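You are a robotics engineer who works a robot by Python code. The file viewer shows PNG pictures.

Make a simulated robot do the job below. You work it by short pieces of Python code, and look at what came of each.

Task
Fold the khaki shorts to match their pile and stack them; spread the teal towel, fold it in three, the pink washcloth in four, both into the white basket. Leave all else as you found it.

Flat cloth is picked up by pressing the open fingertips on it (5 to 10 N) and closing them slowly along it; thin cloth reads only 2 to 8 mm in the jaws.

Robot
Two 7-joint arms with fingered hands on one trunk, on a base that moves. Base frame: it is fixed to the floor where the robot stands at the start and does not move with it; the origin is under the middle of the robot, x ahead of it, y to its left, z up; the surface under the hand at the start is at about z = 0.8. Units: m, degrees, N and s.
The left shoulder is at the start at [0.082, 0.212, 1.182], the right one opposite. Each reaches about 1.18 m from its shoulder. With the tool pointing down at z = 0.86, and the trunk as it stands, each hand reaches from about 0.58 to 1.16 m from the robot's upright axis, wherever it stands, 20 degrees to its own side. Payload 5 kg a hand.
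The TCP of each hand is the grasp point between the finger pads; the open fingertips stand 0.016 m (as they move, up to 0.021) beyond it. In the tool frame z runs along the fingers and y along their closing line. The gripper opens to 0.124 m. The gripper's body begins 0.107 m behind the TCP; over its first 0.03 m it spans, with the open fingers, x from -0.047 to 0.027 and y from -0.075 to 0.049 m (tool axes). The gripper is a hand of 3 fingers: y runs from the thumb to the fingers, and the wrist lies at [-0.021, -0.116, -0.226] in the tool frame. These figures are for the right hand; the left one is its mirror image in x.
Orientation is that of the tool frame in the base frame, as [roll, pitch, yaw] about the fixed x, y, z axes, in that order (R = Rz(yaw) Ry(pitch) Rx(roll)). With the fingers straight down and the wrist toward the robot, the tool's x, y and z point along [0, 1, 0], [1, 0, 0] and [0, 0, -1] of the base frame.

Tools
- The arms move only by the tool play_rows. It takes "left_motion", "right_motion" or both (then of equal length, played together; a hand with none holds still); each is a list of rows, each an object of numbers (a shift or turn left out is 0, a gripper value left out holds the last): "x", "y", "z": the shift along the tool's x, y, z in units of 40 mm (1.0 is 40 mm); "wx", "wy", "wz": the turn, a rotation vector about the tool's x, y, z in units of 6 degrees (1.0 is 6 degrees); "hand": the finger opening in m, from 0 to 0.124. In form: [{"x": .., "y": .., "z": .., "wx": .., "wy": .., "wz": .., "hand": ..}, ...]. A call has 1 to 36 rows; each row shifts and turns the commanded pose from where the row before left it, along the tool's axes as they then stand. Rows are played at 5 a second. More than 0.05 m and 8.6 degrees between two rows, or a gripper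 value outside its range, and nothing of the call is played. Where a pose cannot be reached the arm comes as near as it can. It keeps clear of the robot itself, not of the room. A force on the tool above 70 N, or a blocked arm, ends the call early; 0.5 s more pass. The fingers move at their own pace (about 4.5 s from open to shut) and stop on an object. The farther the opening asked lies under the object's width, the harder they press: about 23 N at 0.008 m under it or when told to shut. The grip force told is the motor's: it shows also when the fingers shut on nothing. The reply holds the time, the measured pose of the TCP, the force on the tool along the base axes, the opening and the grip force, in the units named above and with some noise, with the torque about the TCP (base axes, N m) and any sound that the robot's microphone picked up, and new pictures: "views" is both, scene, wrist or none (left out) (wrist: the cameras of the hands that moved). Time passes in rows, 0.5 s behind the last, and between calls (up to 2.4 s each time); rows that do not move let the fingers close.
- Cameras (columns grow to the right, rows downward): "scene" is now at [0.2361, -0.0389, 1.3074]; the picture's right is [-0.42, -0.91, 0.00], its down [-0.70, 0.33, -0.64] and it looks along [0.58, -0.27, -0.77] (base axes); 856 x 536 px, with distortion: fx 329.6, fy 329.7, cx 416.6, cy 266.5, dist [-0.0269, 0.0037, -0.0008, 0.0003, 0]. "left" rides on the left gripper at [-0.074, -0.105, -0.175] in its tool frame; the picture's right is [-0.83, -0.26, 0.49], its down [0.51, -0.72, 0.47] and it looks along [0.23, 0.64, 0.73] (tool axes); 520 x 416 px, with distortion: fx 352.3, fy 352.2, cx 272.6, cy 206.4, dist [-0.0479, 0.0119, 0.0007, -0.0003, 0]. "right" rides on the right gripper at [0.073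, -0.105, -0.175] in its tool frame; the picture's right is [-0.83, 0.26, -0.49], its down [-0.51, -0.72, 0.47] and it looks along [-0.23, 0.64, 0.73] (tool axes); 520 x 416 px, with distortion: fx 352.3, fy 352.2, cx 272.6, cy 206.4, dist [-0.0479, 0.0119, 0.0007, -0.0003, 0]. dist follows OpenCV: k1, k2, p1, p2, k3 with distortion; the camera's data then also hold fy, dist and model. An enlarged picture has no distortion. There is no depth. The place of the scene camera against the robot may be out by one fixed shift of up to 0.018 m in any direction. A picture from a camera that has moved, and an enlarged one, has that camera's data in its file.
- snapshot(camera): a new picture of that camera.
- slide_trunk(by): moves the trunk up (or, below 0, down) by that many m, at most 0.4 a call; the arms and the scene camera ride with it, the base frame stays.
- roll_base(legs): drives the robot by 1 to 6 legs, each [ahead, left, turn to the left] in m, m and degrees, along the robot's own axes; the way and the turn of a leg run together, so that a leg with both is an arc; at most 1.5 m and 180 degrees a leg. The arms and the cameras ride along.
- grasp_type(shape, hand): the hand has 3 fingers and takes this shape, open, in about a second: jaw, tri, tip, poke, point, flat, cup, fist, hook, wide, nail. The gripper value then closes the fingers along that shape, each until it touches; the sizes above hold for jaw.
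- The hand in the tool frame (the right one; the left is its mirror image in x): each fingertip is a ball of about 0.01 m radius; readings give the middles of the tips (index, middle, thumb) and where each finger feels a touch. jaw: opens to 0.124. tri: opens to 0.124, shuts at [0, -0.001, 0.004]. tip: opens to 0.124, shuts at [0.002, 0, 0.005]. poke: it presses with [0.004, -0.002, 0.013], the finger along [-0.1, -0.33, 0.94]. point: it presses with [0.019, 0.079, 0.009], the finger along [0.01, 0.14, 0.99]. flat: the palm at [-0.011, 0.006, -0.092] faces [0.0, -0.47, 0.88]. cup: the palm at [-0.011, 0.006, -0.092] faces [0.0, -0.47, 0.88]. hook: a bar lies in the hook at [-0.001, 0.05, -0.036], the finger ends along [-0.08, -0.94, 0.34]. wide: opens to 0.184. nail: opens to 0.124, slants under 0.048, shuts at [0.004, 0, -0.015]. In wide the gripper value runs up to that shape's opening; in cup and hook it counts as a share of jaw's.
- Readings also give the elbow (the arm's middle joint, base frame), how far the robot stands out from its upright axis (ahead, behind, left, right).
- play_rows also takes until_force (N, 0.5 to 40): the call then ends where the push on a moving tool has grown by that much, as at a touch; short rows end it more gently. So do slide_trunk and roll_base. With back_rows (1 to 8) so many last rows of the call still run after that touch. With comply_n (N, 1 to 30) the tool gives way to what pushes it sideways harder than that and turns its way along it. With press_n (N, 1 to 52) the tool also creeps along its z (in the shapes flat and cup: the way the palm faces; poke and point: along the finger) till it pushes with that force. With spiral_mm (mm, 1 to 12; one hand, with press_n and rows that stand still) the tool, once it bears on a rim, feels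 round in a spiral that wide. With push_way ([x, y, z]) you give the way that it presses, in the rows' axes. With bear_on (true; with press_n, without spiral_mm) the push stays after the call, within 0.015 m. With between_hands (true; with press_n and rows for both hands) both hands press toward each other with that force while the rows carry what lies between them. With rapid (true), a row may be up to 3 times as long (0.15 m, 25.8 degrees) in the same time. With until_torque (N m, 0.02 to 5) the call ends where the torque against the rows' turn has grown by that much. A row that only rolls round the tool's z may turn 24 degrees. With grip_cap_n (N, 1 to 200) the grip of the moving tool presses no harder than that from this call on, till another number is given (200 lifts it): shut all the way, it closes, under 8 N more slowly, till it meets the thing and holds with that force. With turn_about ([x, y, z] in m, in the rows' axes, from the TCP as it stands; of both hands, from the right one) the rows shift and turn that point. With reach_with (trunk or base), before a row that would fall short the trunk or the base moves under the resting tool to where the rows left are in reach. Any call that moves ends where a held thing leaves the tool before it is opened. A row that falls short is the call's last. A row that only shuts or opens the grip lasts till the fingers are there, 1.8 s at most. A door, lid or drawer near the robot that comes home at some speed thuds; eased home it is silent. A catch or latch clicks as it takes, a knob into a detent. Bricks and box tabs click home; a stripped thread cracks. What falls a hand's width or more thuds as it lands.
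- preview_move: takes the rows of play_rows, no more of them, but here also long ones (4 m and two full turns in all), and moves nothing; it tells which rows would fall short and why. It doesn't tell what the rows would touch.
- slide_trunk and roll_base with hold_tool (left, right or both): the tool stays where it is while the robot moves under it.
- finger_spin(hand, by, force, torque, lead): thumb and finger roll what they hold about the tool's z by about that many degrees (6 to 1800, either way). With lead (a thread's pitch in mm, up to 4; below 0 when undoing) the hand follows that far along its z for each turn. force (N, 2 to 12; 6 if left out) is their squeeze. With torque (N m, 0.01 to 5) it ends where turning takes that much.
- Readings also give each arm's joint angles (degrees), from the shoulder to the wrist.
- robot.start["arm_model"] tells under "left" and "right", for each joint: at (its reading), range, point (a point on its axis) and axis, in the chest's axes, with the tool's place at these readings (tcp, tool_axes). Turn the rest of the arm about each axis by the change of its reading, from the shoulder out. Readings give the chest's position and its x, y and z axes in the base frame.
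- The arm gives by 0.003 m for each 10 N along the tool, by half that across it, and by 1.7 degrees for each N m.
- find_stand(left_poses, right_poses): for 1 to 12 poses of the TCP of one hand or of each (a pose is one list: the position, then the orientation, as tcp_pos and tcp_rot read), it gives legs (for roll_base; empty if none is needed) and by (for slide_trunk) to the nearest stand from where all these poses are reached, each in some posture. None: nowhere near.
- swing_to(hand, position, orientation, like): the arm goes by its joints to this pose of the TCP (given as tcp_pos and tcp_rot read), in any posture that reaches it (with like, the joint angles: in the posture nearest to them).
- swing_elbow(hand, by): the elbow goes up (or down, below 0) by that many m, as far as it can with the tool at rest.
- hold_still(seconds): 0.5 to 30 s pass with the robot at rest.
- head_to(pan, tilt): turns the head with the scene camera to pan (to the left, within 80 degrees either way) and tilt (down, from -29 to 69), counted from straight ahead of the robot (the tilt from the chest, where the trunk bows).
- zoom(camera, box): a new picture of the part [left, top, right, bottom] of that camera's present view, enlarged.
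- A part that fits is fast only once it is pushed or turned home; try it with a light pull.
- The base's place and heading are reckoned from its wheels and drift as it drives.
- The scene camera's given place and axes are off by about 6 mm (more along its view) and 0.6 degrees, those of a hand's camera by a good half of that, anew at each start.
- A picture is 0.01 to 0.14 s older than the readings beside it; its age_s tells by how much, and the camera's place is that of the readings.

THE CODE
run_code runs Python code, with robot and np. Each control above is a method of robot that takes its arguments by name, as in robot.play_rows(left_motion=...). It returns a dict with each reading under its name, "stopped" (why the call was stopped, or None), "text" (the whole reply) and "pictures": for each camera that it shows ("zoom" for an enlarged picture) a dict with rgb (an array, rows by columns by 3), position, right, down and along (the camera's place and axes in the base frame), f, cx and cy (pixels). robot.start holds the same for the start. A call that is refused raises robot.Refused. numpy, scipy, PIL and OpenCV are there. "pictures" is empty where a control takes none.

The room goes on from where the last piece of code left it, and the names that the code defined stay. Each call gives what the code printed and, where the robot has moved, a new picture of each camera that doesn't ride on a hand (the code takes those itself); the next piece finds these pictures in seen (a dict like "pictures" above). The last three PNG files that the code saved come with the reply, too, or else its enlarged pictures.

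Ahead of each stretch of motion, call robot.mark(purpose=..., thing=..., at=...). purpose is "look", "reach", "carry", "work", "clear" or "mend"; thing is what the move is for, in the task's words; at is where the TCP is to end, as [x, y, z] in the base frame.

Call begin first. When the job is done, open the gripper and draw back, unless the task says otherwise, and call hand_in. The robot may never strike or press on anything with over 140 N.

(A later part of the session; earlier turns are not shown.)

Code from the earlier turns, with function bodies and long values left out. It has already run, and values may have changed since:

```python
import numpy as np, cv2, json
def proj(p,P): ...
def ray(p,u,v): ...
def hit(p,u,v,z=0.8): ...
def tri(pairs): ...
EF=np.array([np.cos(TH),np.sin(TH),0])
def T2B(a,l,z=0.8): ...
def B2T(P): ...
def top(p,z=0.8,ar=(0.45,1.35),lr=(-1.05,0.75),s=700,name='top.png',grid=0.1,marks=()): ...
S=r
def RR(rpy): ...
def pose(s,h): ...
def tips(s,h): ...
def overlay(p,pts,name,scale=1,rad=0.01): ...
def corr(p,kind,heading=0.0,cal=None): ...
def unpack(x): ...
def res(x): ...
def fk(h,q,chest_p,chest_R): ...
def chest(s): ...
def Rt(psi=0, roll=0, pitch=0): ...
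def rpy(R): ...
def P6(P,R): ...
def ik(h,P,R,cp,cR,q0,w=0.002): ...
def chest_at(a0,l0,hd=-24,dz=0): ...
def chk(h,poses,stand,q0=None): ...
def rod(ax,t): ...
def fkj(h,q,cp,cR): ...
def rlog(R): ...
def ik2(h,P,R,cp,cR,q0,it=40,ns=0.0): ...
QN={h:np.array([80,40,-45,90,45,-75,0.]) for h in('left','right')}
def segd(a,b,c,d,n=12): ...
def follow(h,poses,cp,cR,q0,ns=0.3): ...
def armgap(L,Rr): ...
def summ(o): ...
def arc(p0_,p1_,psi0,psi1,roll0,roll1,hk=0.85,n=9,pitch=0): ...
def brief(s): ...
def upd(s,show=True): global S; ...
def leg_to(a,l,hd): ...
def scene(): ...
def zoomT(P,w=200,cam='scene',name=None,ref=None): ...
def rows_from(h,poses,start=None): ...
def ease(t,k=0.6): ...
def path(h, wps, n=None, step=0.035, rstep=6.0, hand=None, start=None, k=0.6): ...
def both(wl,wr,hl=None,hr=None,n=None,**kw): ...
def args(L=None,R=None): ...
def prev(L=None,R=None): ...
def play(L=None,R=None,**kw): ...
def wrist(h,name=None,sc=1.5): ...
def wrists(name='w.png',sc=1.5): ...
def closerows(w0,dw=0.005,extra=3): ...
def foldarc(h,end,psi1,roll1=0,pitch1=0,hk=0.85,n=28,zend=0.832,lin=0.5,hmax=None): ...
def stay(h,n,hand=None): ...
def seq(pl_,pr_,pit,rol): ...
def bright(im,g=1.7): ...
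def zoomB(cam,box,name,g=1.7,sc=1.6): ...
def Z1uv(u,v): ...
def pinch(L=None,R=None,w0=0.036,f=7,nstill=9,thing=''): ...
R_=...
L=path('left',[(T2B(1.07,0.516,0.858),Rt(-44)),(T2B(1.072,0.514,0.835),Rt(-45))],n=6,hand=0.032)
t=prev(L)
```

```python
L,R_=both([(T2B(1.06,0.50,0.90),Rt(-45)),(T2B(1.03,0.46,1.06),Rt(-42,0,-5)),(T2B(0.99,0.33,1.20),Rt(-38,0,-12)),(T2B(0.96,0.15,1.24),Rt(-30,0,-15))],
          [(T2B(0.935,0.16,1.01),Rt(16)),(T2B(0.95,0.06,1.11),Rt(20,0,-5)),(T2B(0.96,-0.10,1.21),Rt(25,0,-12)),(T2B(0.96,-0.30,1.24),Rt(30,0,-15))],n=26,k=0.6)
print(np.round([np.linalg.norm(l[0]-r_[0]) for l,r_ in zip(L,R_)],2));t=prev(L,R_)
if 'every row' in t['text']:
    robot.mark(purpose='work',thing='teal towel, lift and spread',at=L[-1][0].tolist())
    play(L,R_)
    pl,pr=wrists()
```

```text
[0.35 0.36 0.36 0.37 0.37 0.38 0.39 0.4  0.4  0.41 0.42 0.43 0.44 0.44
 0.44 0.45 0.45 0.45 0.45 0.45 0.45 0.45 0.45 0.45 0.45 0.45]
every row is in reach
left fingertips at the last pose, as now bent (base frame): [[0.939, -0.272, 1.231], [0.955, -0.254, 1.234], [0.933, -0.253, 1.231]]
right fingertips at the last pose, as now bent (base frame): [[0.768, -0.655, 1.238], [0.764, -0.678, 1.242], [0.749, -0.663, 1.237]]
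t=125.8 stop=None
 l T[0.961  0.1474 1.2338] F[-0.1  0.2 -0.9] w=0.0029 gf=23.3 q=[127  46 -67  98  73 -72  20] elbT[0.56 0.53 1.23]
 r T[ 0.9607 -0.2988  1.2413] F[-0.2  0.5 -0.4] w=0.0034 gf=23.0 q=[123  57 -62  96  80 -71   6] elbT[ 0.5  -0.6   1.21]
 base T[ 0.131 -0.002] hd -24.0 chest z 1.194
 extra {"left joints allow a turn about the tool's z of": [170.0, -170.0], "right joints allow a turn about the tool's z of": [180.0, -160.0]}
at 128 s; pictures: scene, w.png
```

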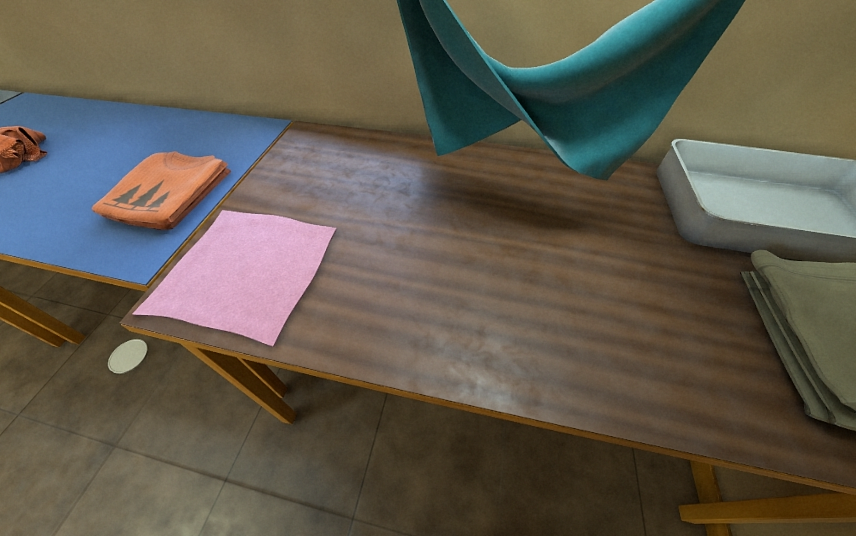

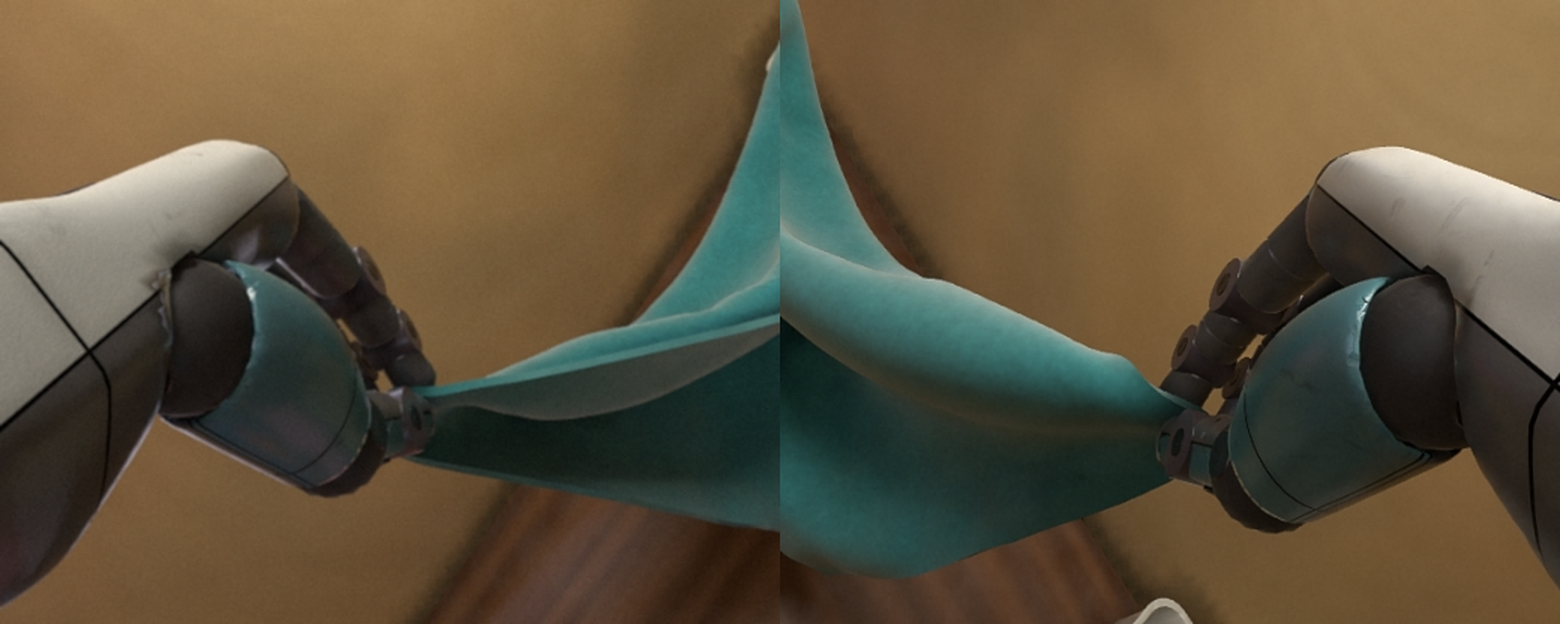

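```python
ps=scene()
for nm,uv in dict(D=(438,155),B=(606,180)).items():
    d=ray(ps,*uv)
    print(nm,[B2T(ps['position']+d*((a_-B2T(ps['position'])[0])/(d@EF))).round(3) for a_ in(0.92,0.96,1.0)])
L,R_=both([(T2B(0.85,0.175,1.215),Rt(-28,0,-12)),(T2B(0.745,0.19,1.17),Rt(-25,0,-8)),(T2B(0.76,0.195,1.11),Rt(-25,0,-4)),(T2B(0.88,0.20,0.985),Rt(-25)),(T2B(1.01,0.20,0.88),Rt(-25))],
          [(T2B(0.85,-0.34,1.215),Rt(28,0,-12)),(T2B(0.745,-0.365,1.17),Rt(25,0,-8)),(T2B(0.76,-0.37,1.11),Rt(25,0,-4)),(T2B(0.88,-0.37,0.985),Rt(25)),(T2B(1.0,-0.365,0.88),Rt(20))],n=30,k=0.5)
t=prev(L,R_)
```

```text
D [array([0.92 , 0.069, 0.938]), array([0.96 , 0.075, 0.912]), array([1.   , 0.08 , 0.885])]
B [array([ 0.92 , -0.242,  0.929]), array([ 0.96 , -0.259,  0.902]), array([ 1.   , -0.277,  0.876])]
every row is in reach
left fingertips at the last pose, as now bent (base frame): [[1.008, -0.242, 0.875], [1.022, -0.222, 0.877], [1.002, -0.224, 0.879]]
right fingertips at the last pose, as now bent (base frame): [[0.776, -0.73, 0.874], [0.769, -0.755, 0.876], [0.757, -0.736, 0.878]]
at 128 s; pictures: scene
```

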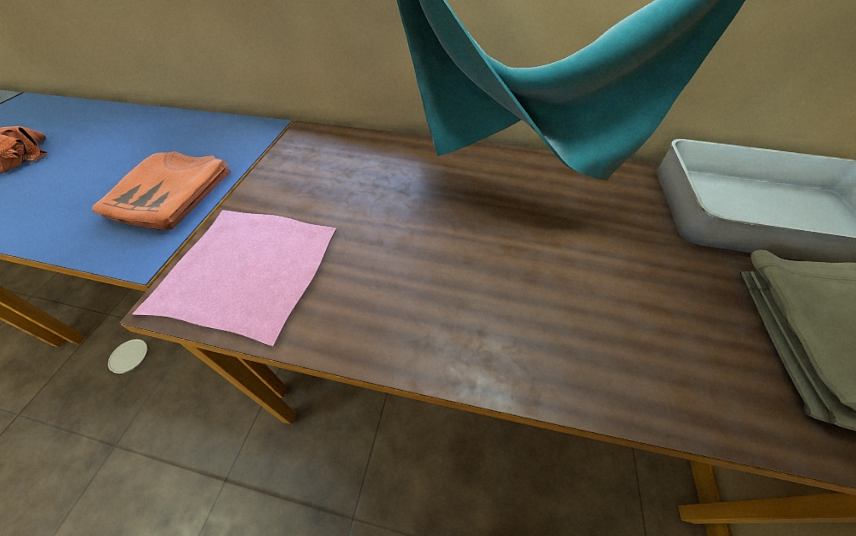

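```python
robot.mark(purpose='work',thing='teal towel, lay a free corner on the table',at=R_[-1][0].tolist())
play(L,R_)
pl,pr=wrists();ps=scene();top(ps,z=0.806,ar=(0.5,1.2),lr=(-0.5,0.4),s=1200,name='top.png',grid=0.05);
```

```text
t=134.1 stop=None
 l T[1.0101 0.202  0.8797] F[ 0.  -0.1 -0.2] w=0.0029 gf=22.8 q=[106  46 -77  88  68 -56  19] elbT[0.56 0.53 1.1 ]
 r T[ 0.998  -0.3649  0.8799] F[-0.3  0.4 -0.3] w=0.0031 gf=23.1 q=[103  57 -72  86  75 -55   9] elbT[ 0.49 -0.6   1.1 ]
 base T[ 0.131 -0.002] hd -24.0 chest z 1.192
 extra {"left joints allow a turn about the tool's z of": [130.0, -170.0], "right joints allow a turn about the tool's z of": [180.0, -120.0]}
at 134 s; pictures: scene, w.png, top.png
```

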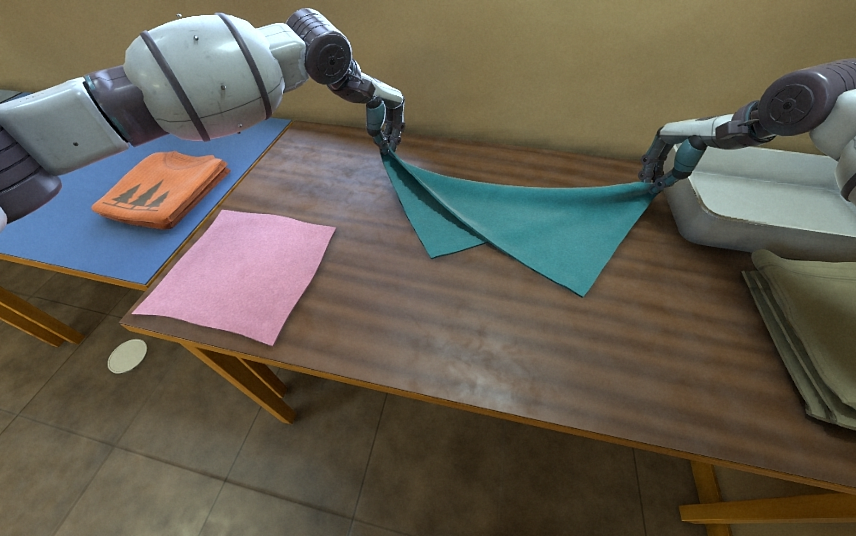

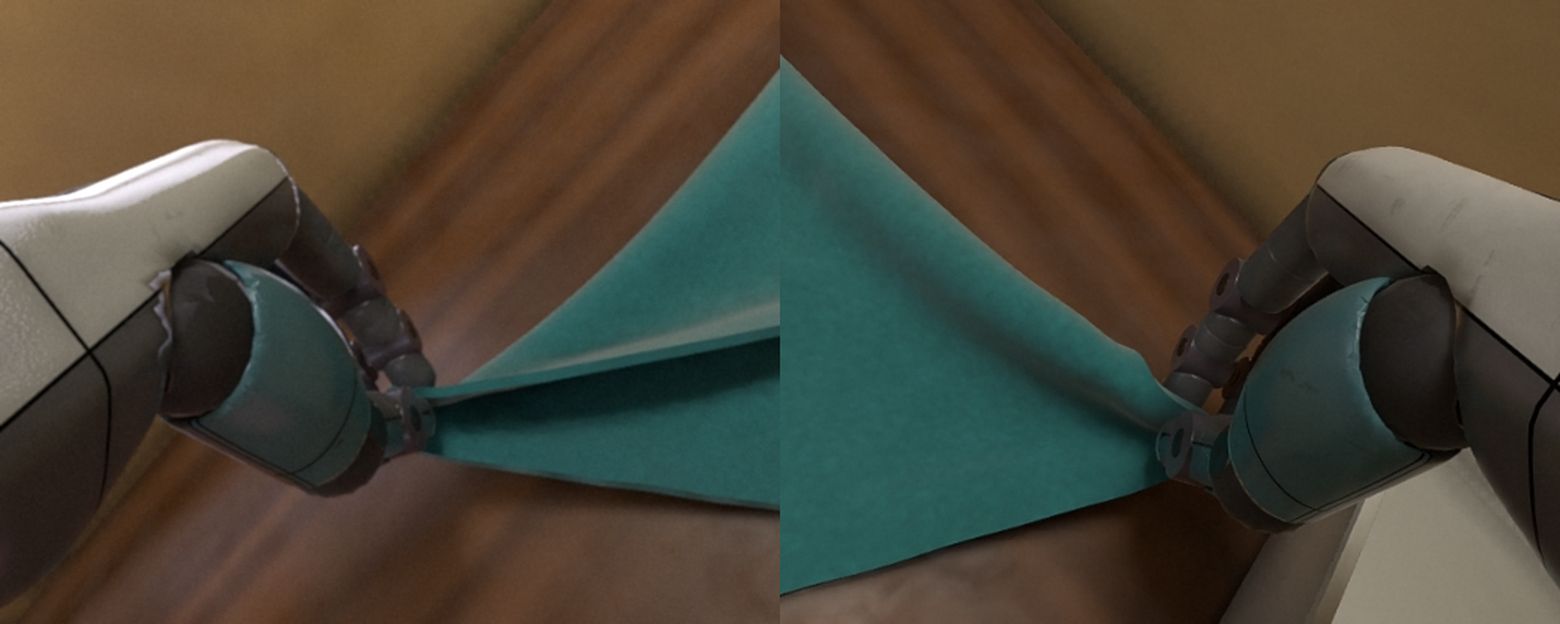

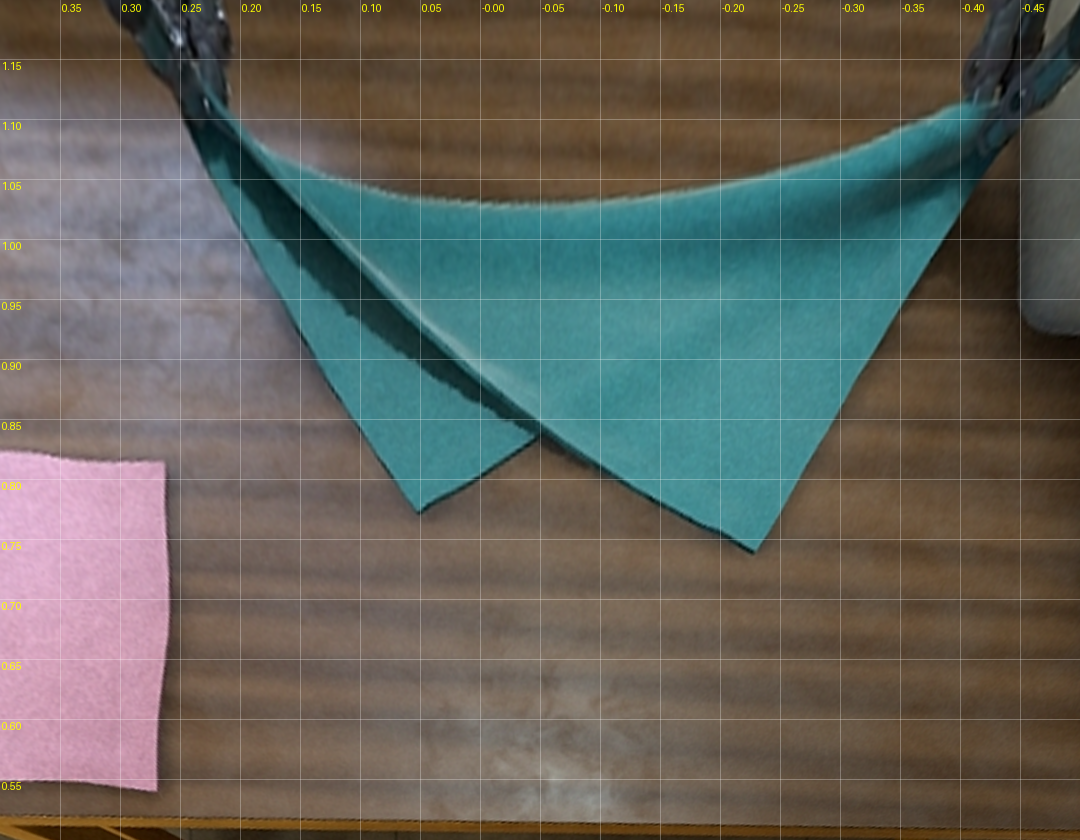

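```python
R0=path('right',[(T2B(1.0,-0.368,0.86),Rt(20))],n=2)
R0+=[(R0[-1][0],R0[-1][1],0.032)]*4
R_=R0+path('right',[(T2B(0.985,-0.37,0.91),Rt(20)),(T2B(0.87,-0.30,0.92),Rt(18)),(T2B(0.754,-0.224,0.85),Rt(17))],start=R0[-1][:2],n=14)
t=prev(R=R_)
robot.mark(purpose='reach',thing='teal towel, neighbouring corner',at=T2B(0.754,-0.224,0.815).tolist())
play(R=R_)
pr=wrist('right','r.png');mk=[B2T(x) for x in tips(S,'right')]
top(pr,z=0.806,ar=(0.68,0.88),lr=(-0.33,-0.1),s=2600,name='t2.png',grid=0.02,marks=mk);
```

```text
every row is in reach
right fingertips at the last pose, as now bent (base frame): [[0.61, -0.503, 0.845], [0.603, -0.527, 0.847], [0.591, -0.508, 0.848]]
t=139.5 stop=None
 l T[1.0104 0.202  0.8793] F[ 0.3  0.1 -0.3] w=0.0029 gf=22.6 q=[106  46 -77  88  68 -56  19] elbT[0.56 0.53 1.1 ]
 r T[ 0.7543 -0.2239  0.8496] F[-0.3  0.3 -0.2] w=0.0312 gf=0.1 q=[ 96  69 -77 130  48 -62  52] elbT[ 0.4  -0.65  1.1 ]
 base T[ 0.131 -0.002] hd -24.0 chest z 1.192
 extra {"right joints allow a turn about the tool's z of": [110.0, -220.0]}
at 139 s; pictures: scene, r.png, t2.png
```

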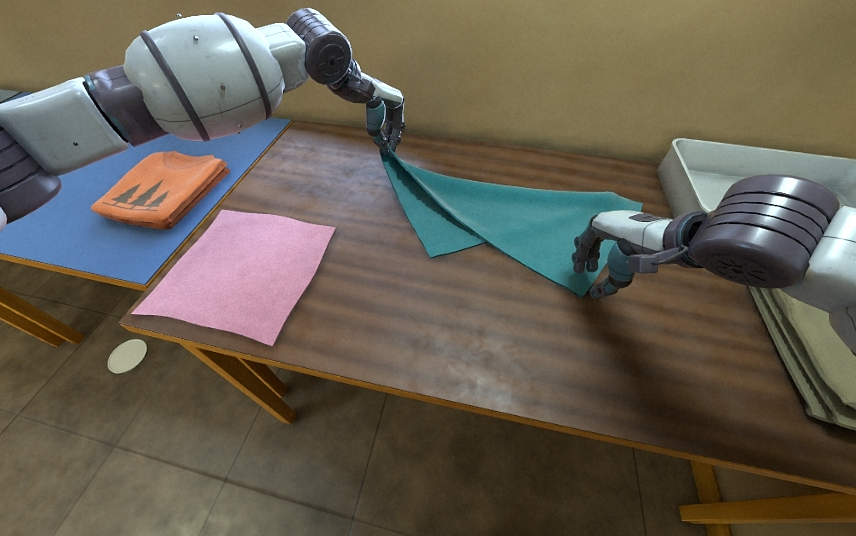

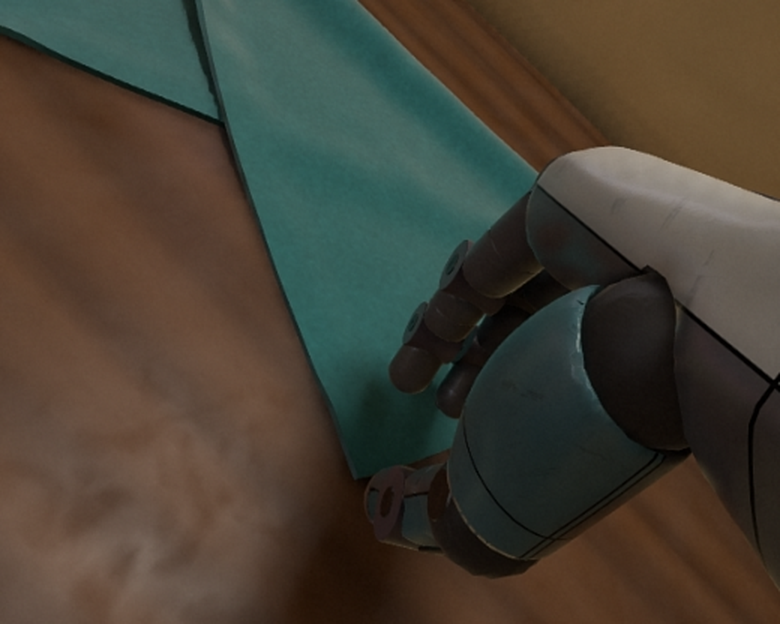

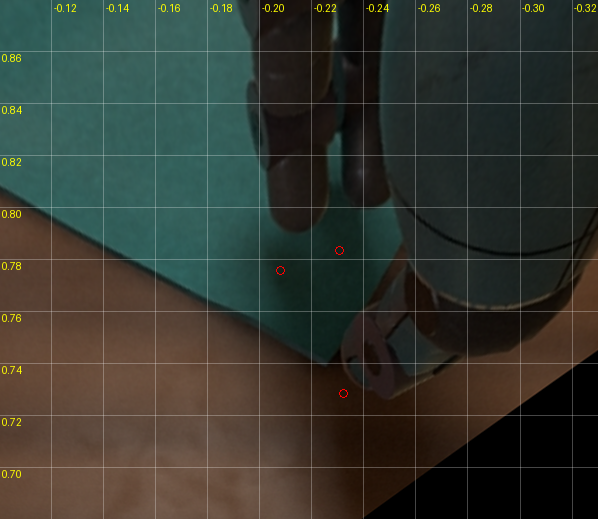

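```python
R_=path('right',[(T2B(0.756,-0.221,0.832),Rt(17))],n=2)
ok=pinch(R=R_,w0=0.032,nstill=7,thing='teal towel, pinch the neighbouring corner')
pr=wrist('right','r.png');zoomT(T2B(0.756,-0.221,0.82),w=150,name='z1.png');
```

```text
t=141.4 stop=None
 l T[1.0099 0.202  0.8796] F[ 0.2  0.2 -0.1] w=0.0029 gf=23.3 q=[106  46 -77  88  68 -56  19] elbT[0.56 0.53 1.1 ]
 r T[ 0.7562 -0.2207  0.8206] F[ 0.3 -0.5  6.2] w=0.0317 gf=0.0 q=[ 93  68 -77 129  44 -61  53] elbT[ 0.41 -0.64  1.09]
 base T[ 0.131 -0.002] hd -24.0 chest z 1.192
 extra {'left_mean force': [0.37, 0.11, -0.09], 'right_mean force': [0.23, -0.32, 3.83], "right joints allow a turn about the tool's z of": [110.0, -220.0]}
t=144.7 stop=None
 l T[1.0104 0.2019 0.8801] F[-0.  -0.4 -0.3] w=0.0029 gf=23.3 q=[106  46 -77  88  68 -56  19] elbT[0.56 0.53 1.1 ]
 r T[ 0.7564 -0.2212  0.8185] F[1.4 0.2 7.9] w=0.0077 gf=22.7 q=[ 93  68 -77 129  44 -60  52] elbT[ 0.41 -0.64  1.09]
 base T[ 0.131 -0.002] hd -24.0 chest z 1.192
 extra {'left_mean force': [-0.08, -0.26, -0.16], 'right_mean force': [1.43, 0.3, 6.32], "right joints allow a turn about the tool's z of": [110.0, -220.0]}
at 145 s; pictures: scene, r.png, z1.png
```

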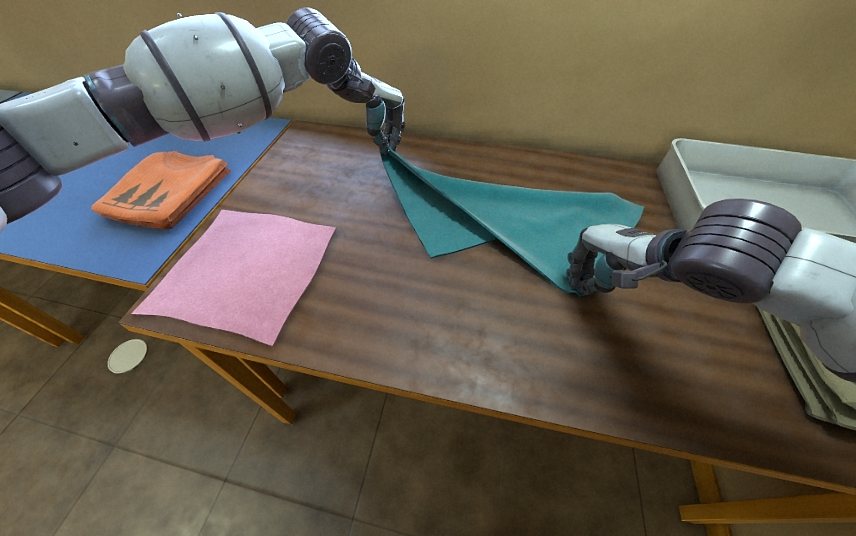

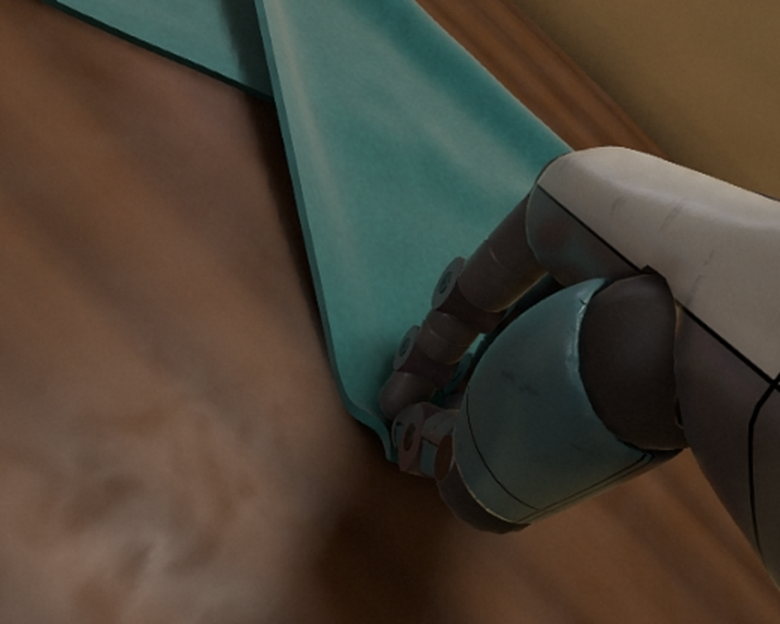

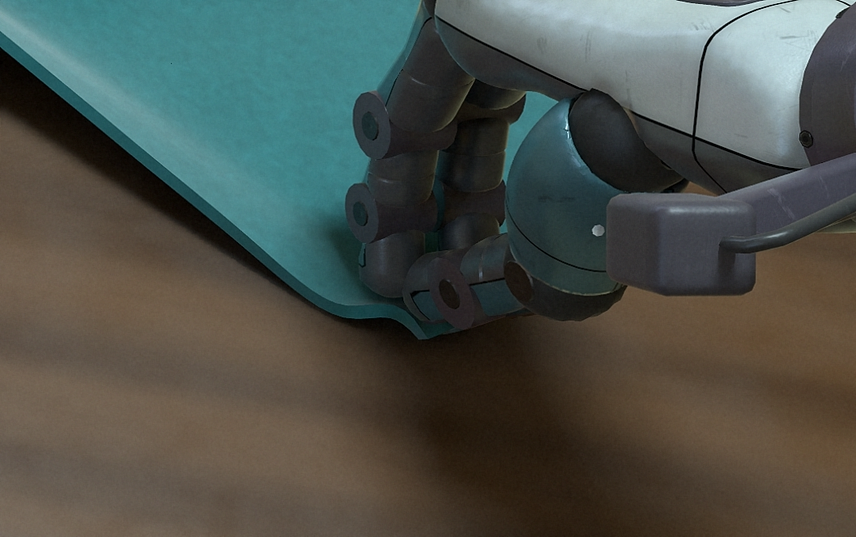

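```python
for st in [(0.13,0.0,-24),(0.13,0.03,-40),(0.13,0.08,-48)]:
  cp,cR=chest_at(*st)
  for an in (0.66,0.70):
    af=an+0.27
    for pl_,pr_ in [(-85,88),(-60,60)]:
        o=''
        for l0_,l1_,ro in [(0.19,-0.12,20),(-0.31,0.0,-20)]:
            Lo=follow('left',arc((af,l0_),(af,l1_),pl_,pl_,0,ro,n=5),cp,cR,QN['left']);Ro=follow('right',arc((an,l0_),(an,l1_),pr_,pr_,0,ro,n=5),cp,cR,QN['right'])
            o+=' || L m%3.0f e%.3f R m%3.0f e%.3f gap %.2f'%(min(x['m'] for x in Lo),max(x['e'] for x in Lo),min(x['m'] for x in Ro),max(x['e'] for x in Ro),armgap(Lo,Ro))
        print(st,an,pl_,o)
```

```text
(0.13, 0.0, -24) 0.66 -85  || L m 34 e0.000 R m 16 e0.000 gap 0.17 || L m 20 e0.000 R m 15 e0.000 gap 0.17
(0.13, 0.0, -24) 0.66 -60  || L m 37 e0.000 R m  8 e0.000 gap 0.17 || L m 23 e0.000 R m  7 e0.000 gap 0.17
(0.13, 0.0, -24) 0.7 -85  || L m 31 e0.000 R m 22 e0.000 gap 0.17 || L m 16 e0.000 R m 21 e0.000 gap 0.17
(0.13, 0.0, -24) 0.7 -60  || L m 34 e0.000 R m 14 e0.000 gap 0.17 || L m 21 e0.000 R m 13 e0.000 gap 0.17
(0.13, 0.03, -40) 0.66 -85  || L m 35 e0.000 R m 26 e0.000 gap 0.17 || L m 38 e0.000 R m 25 e0.000 gap 0.17
(0.13, 0.03, -40) 0.66 -60  || L m 38 e0.000 R m 17 e0.000 gap 0.17 || L m 40 e0.000 R m 16 e0.000 gap 0.17
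(0.13, 0.03, -40) 0.7 -85  || L m 35 e0.000 R m 30 e0.000 gap 0.17 || L m 36 e0.000 R m 31 e0.000 gap 0.17
(0.13, 0.03, -40) 0.7 -60  || L m 38 e0.000 R m 23 e0.000 gap 0.17 || L m 38 e0.000 R m 22 e0.000 gap 0.17
(0.13, 0.08, -48) 0.66 -85  || L m 35 e0.000 R m 28 e0.000 gap 0.17 || L m 43 e0.000 R m 30 e0.000 gap 0.17
(0.13, 0.08, -48) 0.66 -60  || L m 36 e0.000 R m 21 e0.000 gap 0.17 || L m 39 e0.000 R m 21 e0.000 gap 0.17
(0.13, 0.08, -48) 0.7 -85  || L m 35 e0.000 R m 26 e0.000 gap 0.17 || L m 41 e0.000 R m 34 e0.000 gap 0.17
(0.13, 0.08, -48) 0.7 -60  || L m 37 e0.000 R m 27 e0.000 gap 0.17 || L m 43 e0.000 R m 27 e0.000 gap 0.17
at 145 s; pictures: none, as the robot has not moved
```

```python
L,R_=both([(T2B(1.0,0.195,0.98),Rt(-24)),(T2B(1.0,0.187,1.10),Rt(-22,0,-5)),(T2B(1.01,0.185,1.165),Rt(-20,0,-8))],
          [(T2B(0.79,-0.235,0.93),Rt(17)),(T2B(0.92,-0.29,1.09),Rt(18,0,-5)),(T2B(1.01,-0.305,1.165),Rt(20,0,-8))],n=18,k=0.6)
print(np.round([np.linalg.norm(l[0]-r_[0]) for l,r_ in zip(L,R_)],3));t=prev(L,R_)
if 'every row' in t['text']:
    robot.mark(purpose='work',thing='teal towel, lift by its long hem',at=R_[-1][0].tolist())
    play(L,R_)
    pl,pr=wrists()
```

```text
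[0.495 0.493 0.49  0.486 0.483 0.48  0.479 0.478 0.479 0.48  0.482 0.484
 0.485 0.486 0.487 0.488 0.489 0.49 ]
every row is in reach
left fingertips at the last pose, as now bent (base frame): [[1.002, -0.258, 1.161], [1.014, -0.237, 1.164], [0.994, -0.24, 1.163]]
right fingertips at the last pose, as now bent (base frame): [[0.812, -0.68, 1.157], [0.808, -0.705, 1.159], [0.8, -0.689, 1.16]]
t=145.7 stop=stopped in row 3 (right hand): the held thing left the tool; the commanded pose is now the measured one
 l T[1.0068 0.2007 0.9044] F[ 0.3  0.1 -0.6] w=0.0029 gf=22.3 q=[108  46 -77  89  69 -58  19] elbT[0.56 0.53 1.11]
 r T[ 0.7638 -0.2249  0.853 ] F[-0.   0.3  0. ] w=0.0000 gf=5.8 q=[ 95  68 -75 129  49 -63  50] elbT[ 0.41 -0.64  1.1 ]
 base T[ 0.131 -0.002] hd -24.0 chest z 1.192
 extra {"left joints allow a turn about the tool's z of": [160.0, -170.0], "right joints allow a turn about the tool's z of": [110.0, -220.0], 'stopped in row 3 (right hand)': 'the held thing left the tool; the commanded pose is now the measured one'}
at 146 s; pictures: scene, w.png
```

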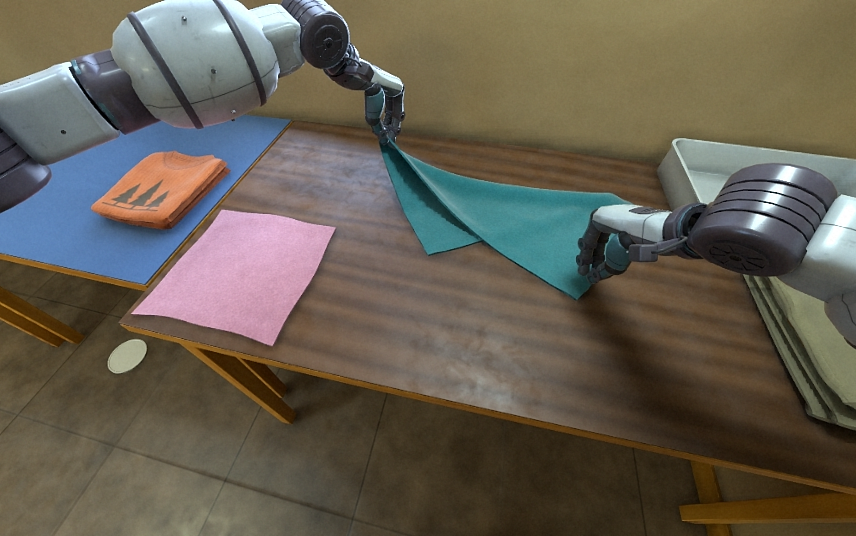

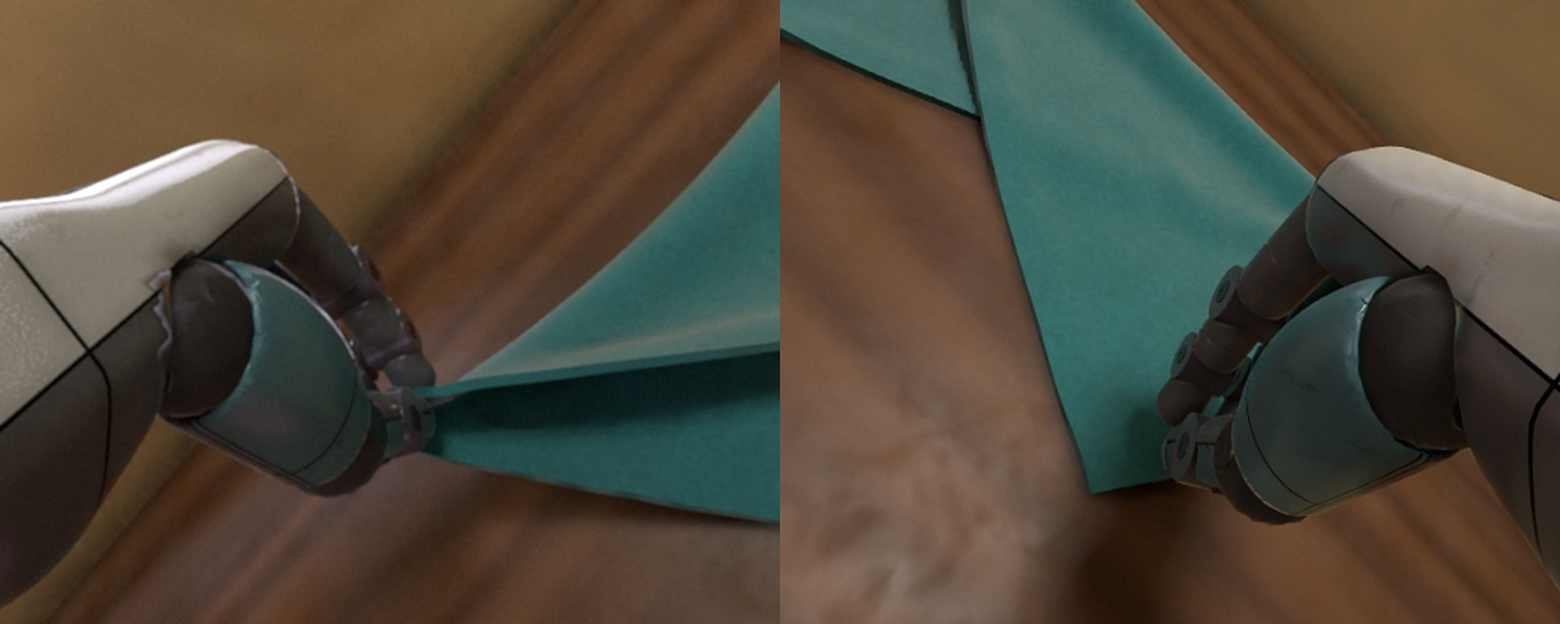

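```python
tip=B2T(hit(pr,(1091-780)/1.5,492/1.5,0.807));e1=B2T(hit(pr,(1030-780)/1.5,300/1.5,0.807));e2=B2T(hit(pr,(1165-780)/1.5,481/1.5,0.807))
ang=lambda v:np.degrees(np.arctan2(v[1],v[0]))
print(tip,ang(e1-tip),ang(e2-tip))
bis=(ang(e1-tip)+ang(e2-tip))/2;u=np.array([np.cos(np.radians(bis)),np.sin(np.radians(bis))])
c=tip[:2]+0.042*u;print(c,bis)
robot.mark(purpose='mend',thing='teal towel, pinch the slipped corner again',at=T2B(c[0],c[1],0.82).tolist())
L,R_=both([(T2B(0.99,0.175,0.885),Rt(-24))],[(T2B(c[0],c[1],0.84),Rt(bis))],hr=0.048,n=9)
play(L,R_)
pr=wrist('right','r.png');mk=[B2T(x) for x in tips(S,'right')]
top(pr,z=0.806,ar=(0.68,0.88),lr=(-0.33,-0.1),s=2600,name='t2.png',grid=0.02,marks=mk);
```

```text
[ 0.73228285 -0.21541387  0.807     ] 59.931212351303074 -40.54336581467652
[ 0.77368315 -0.2083417 ] 9.693923268313277
t=148.0 stop=None
 l T[0.9903 0.1745 0.8846] F[ 0.1  0.6 -0.3] w=0.0029 gf=22.9 q=[106  46 -77  93  65 -58  25] elbT[0.56 0.53 1.1 ]
 r T[ 0.7737 -0.2085  0.8399] F[0.1 0.1 0. ] w=0.0446 gf=0.1 q=[ 94  64 -75 128  43 -68  60] elbT[ 0.43 -0.63  1.08]
 base T[ 0.131 -0.002] hd -24.0 chest z 1.192
 extra {"left joints allow a turn about the tool's z of": [170.0, -160.0], "right joints allow a turn about the tool's z of": [110.0, -230.0]}
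at 148 s; pictures: scene, r.png, t2.png
```

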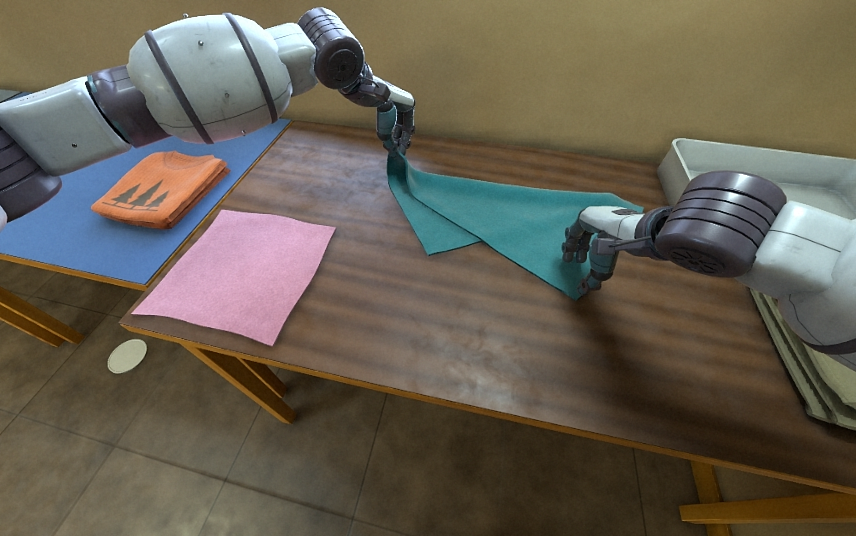

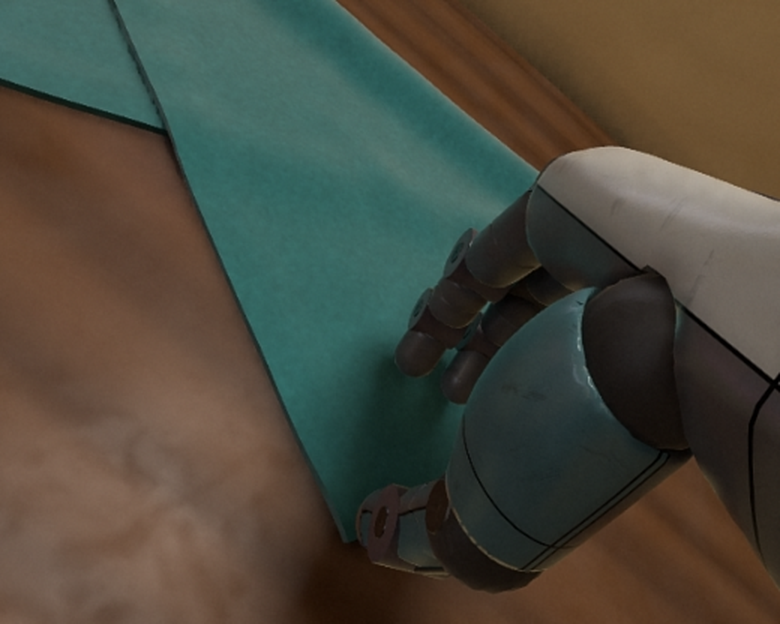

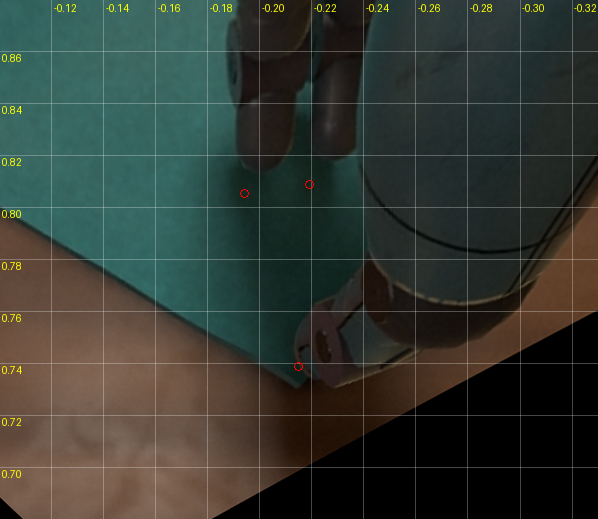

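```python
R_=path('right',[(T2B(c[0]+0.005,c[1]+0.001,0.83),Rt(bis))],n=1,hand=0.048)
ok=pinch(R=R_,w0=0.048,nstill=7,f=8,thing='teal towel, pinch the neighbouring corner')
pr=wrist('right','r.png');zoomT(T2B(0.77,-0.21,0.82),w=150,name='z1.png');
```

```text
t=150.1 stop=None
 l T[0.9898 0.1749 0.8852] F[ 0.3  0.6 -0.2] w=0.0029 gf=23.1 q=[106  46 -77  93  65 -58  25] elbT[0.56 0.53 1.1 ]
 r T[ 0.7789 -0.2071  0.8205] F[-1.2 -0.4  8. ] w=0.0485 gf=0.1 q=[ 92  63 -75 127  41 -67  60] elbT[ 0.44 -0.62  1.07]
 base T[ 0.131 -0.002] hd -24.0 chest z 1.192
 extra {'left_mean force': [0.43, 0.36, -0.29], 'right_mean force': [-0.46, 0.19, 5.32], "right joints allow a turn about the tool's z of": [110.0, -220.0]}
t=153.9 stop=None
 l T[0.9899 0.1748 0.8852] F[ 0.2  0.5 -0.4] w=0.0029 gf=23.5 q=[106  46 -77  93  65 -58  25] elbT[0.56 0.53 1.1 ]
 r T[ 0.7794 -0.2075  0.8188] F[ 0.3 -0.9  8.4] w=0.0106 gf=23.3 q=[ 92  63 -75 127  41 -67  60] elbT[ 0.44 -0.62  1.07]
 base T[ 0.131 -0.002] hd -24.0 chest z 1.192
 extra {'left_mean force': [0.39, 0.34, -0.39], 'right_mean force': [0.64, -0.15, 7.55], "right joints allow a turn about the tool's z of": [110.0, -220.0]}
at 154 s; pictures: scene, r.png, z1.png
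```

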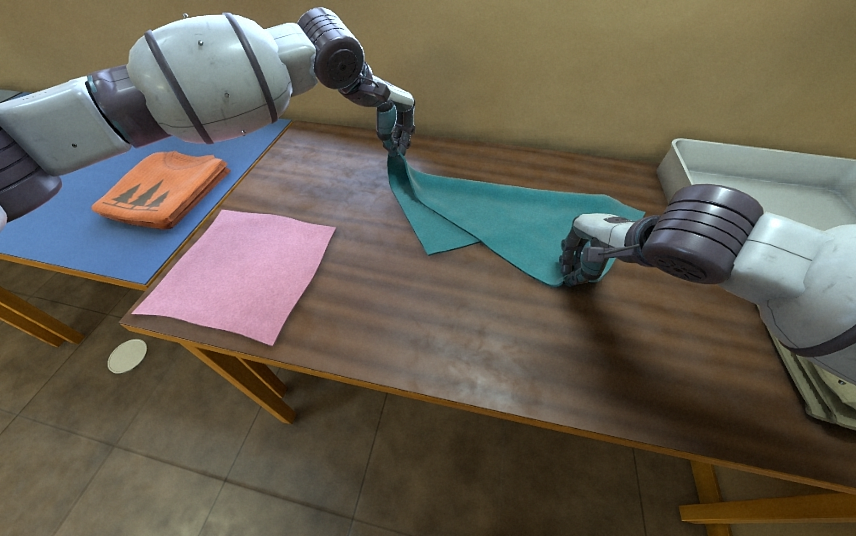

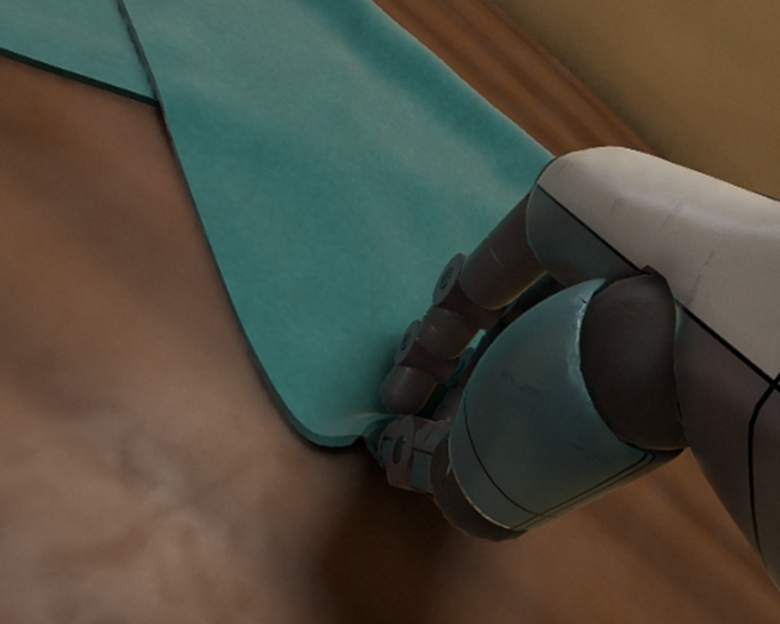

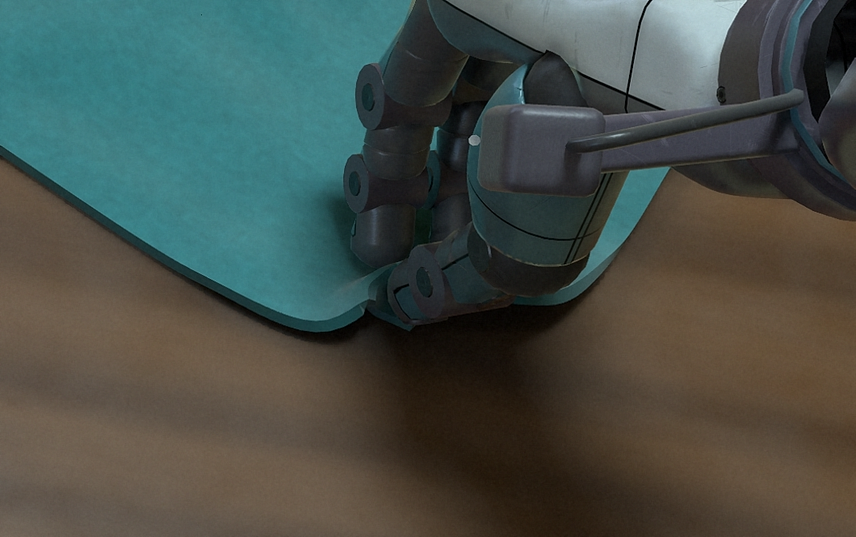

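```python
L,R_=both([(T2B(0.985,0.172,0.97),Rt(-24)),(T2B(0.995,0.178,1.09),Rt(-22,0,-5)),(T2B(1.01,0.185,1.16),Rt(-20,0,-8))],
          [(T2B(0.795,-0.212,0.91),Rt(10)),(T2B(0.92,-0.255,1.07),Rt(14,0,-5)),(T2B(1.01,-0.27,1.15),Rt(18,0,-8))],n=20,k=0.8)
print(np.round([np.linalg.norm(l[0]-r_[0]) for l,r_ in zip(L,R_)],3));t=prev(L,R_)
if 'every row' in t['text']:
    robot.mark(purpose='work',thing='teal towel, lift by its long hem',at=R_[-1][0].tolist())
    play(L,R_)
    pl,pr=wrists()
```

```text
[0.441 0.439 0.437 0.435 0.432 0.43  0.428 0.427 0.428 0.429 0.432 0.436
 0.439 0.442 0.445 0.448 0.45  0.452 0.454 0.455]
every row is in reach
left fingertips at the last pose, as now bent (base frame): [[1.004, -0.256, 1.156], [1.015, -0.236, 1.158], [0.995, -0.239, 1.158]]
right fingertips at the last pose, as now bent (base frame): [[0.829, -0.65, 1.143], [0.824, -0.674, 1.145], [0.806, -0.654, 1.143]]
t=158.4 stop=None
 l T[1.011  0.1864 1.1592] F[-0.1  0.4 -1. ] w=0.0029 gf=22.8 q=[123  45 -70  91  71 -72  25] elbT[0.57 0.52 1.21]
 r T[ 1.0102 -0.2693  1.1454] F[-0.2  0.5 -0.5] w=0.0101 gf=23.3 q=[118  50 -63  91  70 -73  21] elbT[ 0.54 -0.56  1.18]
 base T[ 0.131 -0.002] hd -24.0 chest z 1.192
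 extra {"left joints allow a turn about the tool's z of": [120.0, -170.0], "right joints allow a turn about the tool's z of": [170.0, -120.0]}
at 160 s; pictures: scene, w.png
```

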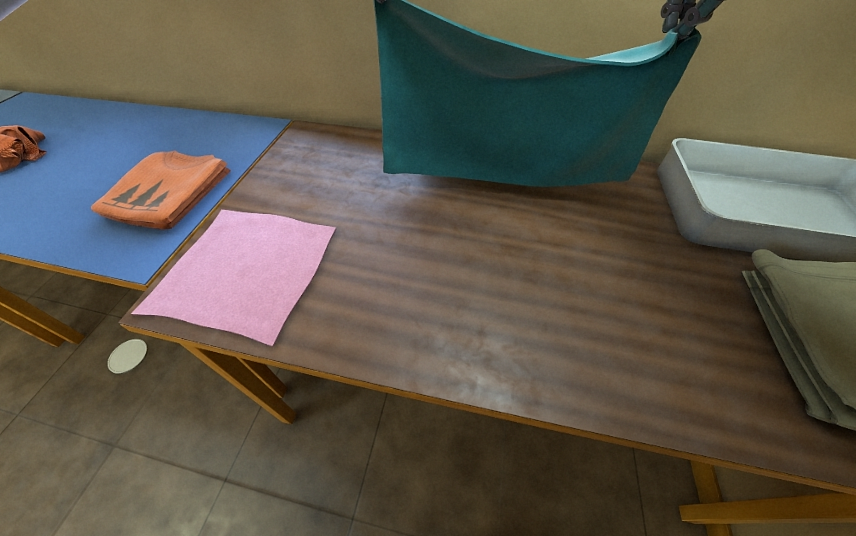

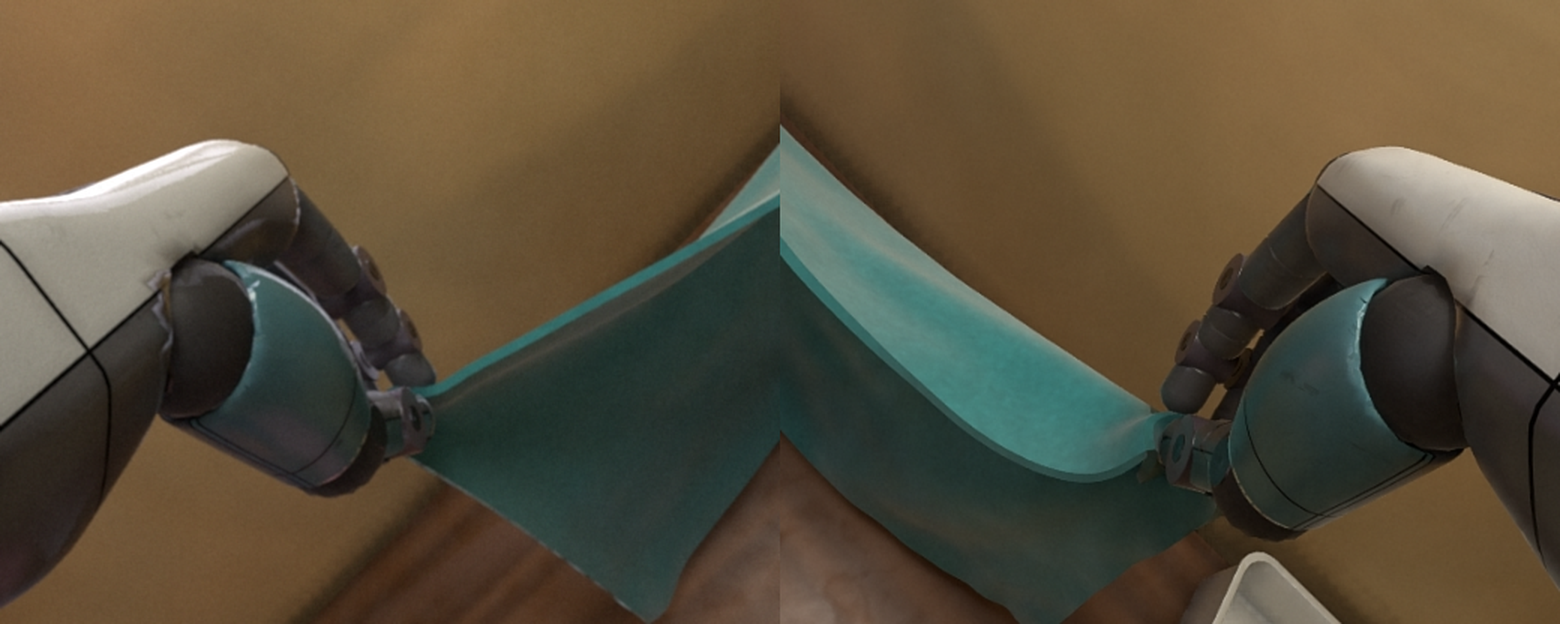

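```python
L,R_=both([(T2B(1.003,0.185,1.115),Rt(-20,0,-7)),(T2B(0.925,0.185,1.025),Rt(-22,0,-6)),(T2B(0.80,0.185,0.90),Rt(-28,0,-4)),(T2B(0.742,0.185,0.848),Rt(-32,0,-2)),(T2B(0.708,0.185,0.826),Rt(-35))],
          [(T2B(1.005,-0.273,1.097),Rt(19,0,-7)),(T2B(0.935,-0.275,1.01),Rt(23,0,-5)),(T2B(0.825,-0.275,0.895),Rt(30,0,-2)),(T2B(0.772,-0.275,0.846),Rt(35)),(T2B(0.738,-0.275,0.826),Rt(38))],n=22,k=0.5)
t=prev(L,R_)
if 'every row' in t['text']:
    robot.mark(purpose='work',thing='teal towel, spread it on the table',at=R_[-1][0].tolist())
    play(L,R_)
    pl,pr=wrists();ps=scene();top(ps,z=0.806,ar=(0.5,1.2),lr=(-0.5,0.4),s=1200,name='top.png',grid=0.05);
```

```text
every row is in reach
left fingertips at the last pose, as now bent (base frame): [[0.721, -0.135, 0.822], [0.737, -0.118, 0.824], [0.718, -0.116, 0.826]]
right fingertips at the last pose, as now bent (base frame): [[0.573, -0.538, 0.823], [0.576, -0.563, 0.824], [0.553, -0.551, 0.826]]
t=166.8 stop=None
 l T[0.7079 0.1836 0.8267] F[ 0.6  0.2 -0.6] w=0.0029 gf=23.0 q=[ 98  69 -83 132  53 -53  36] elbT[0.4  0.64 1.1 ]
 r T[ 0.737  -0.2745  0.8272] F[0.2 0.3 0.2] w=0.0082 gf=23.6 q=[ 90  76 -73 125  68 -47  15] elbT[ 0.35 -0.67  1.11]
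 base T[ 0.131 -0.002] hd -24.0 chest z 1.192
 extra {"left joints allow a turn about the tool's z of": [210.0, -120.0], "right joints allow a turn about the tool's z of": [140.0, -200.0]}
at 167 s; pictures: scene, w.png, top.png
```

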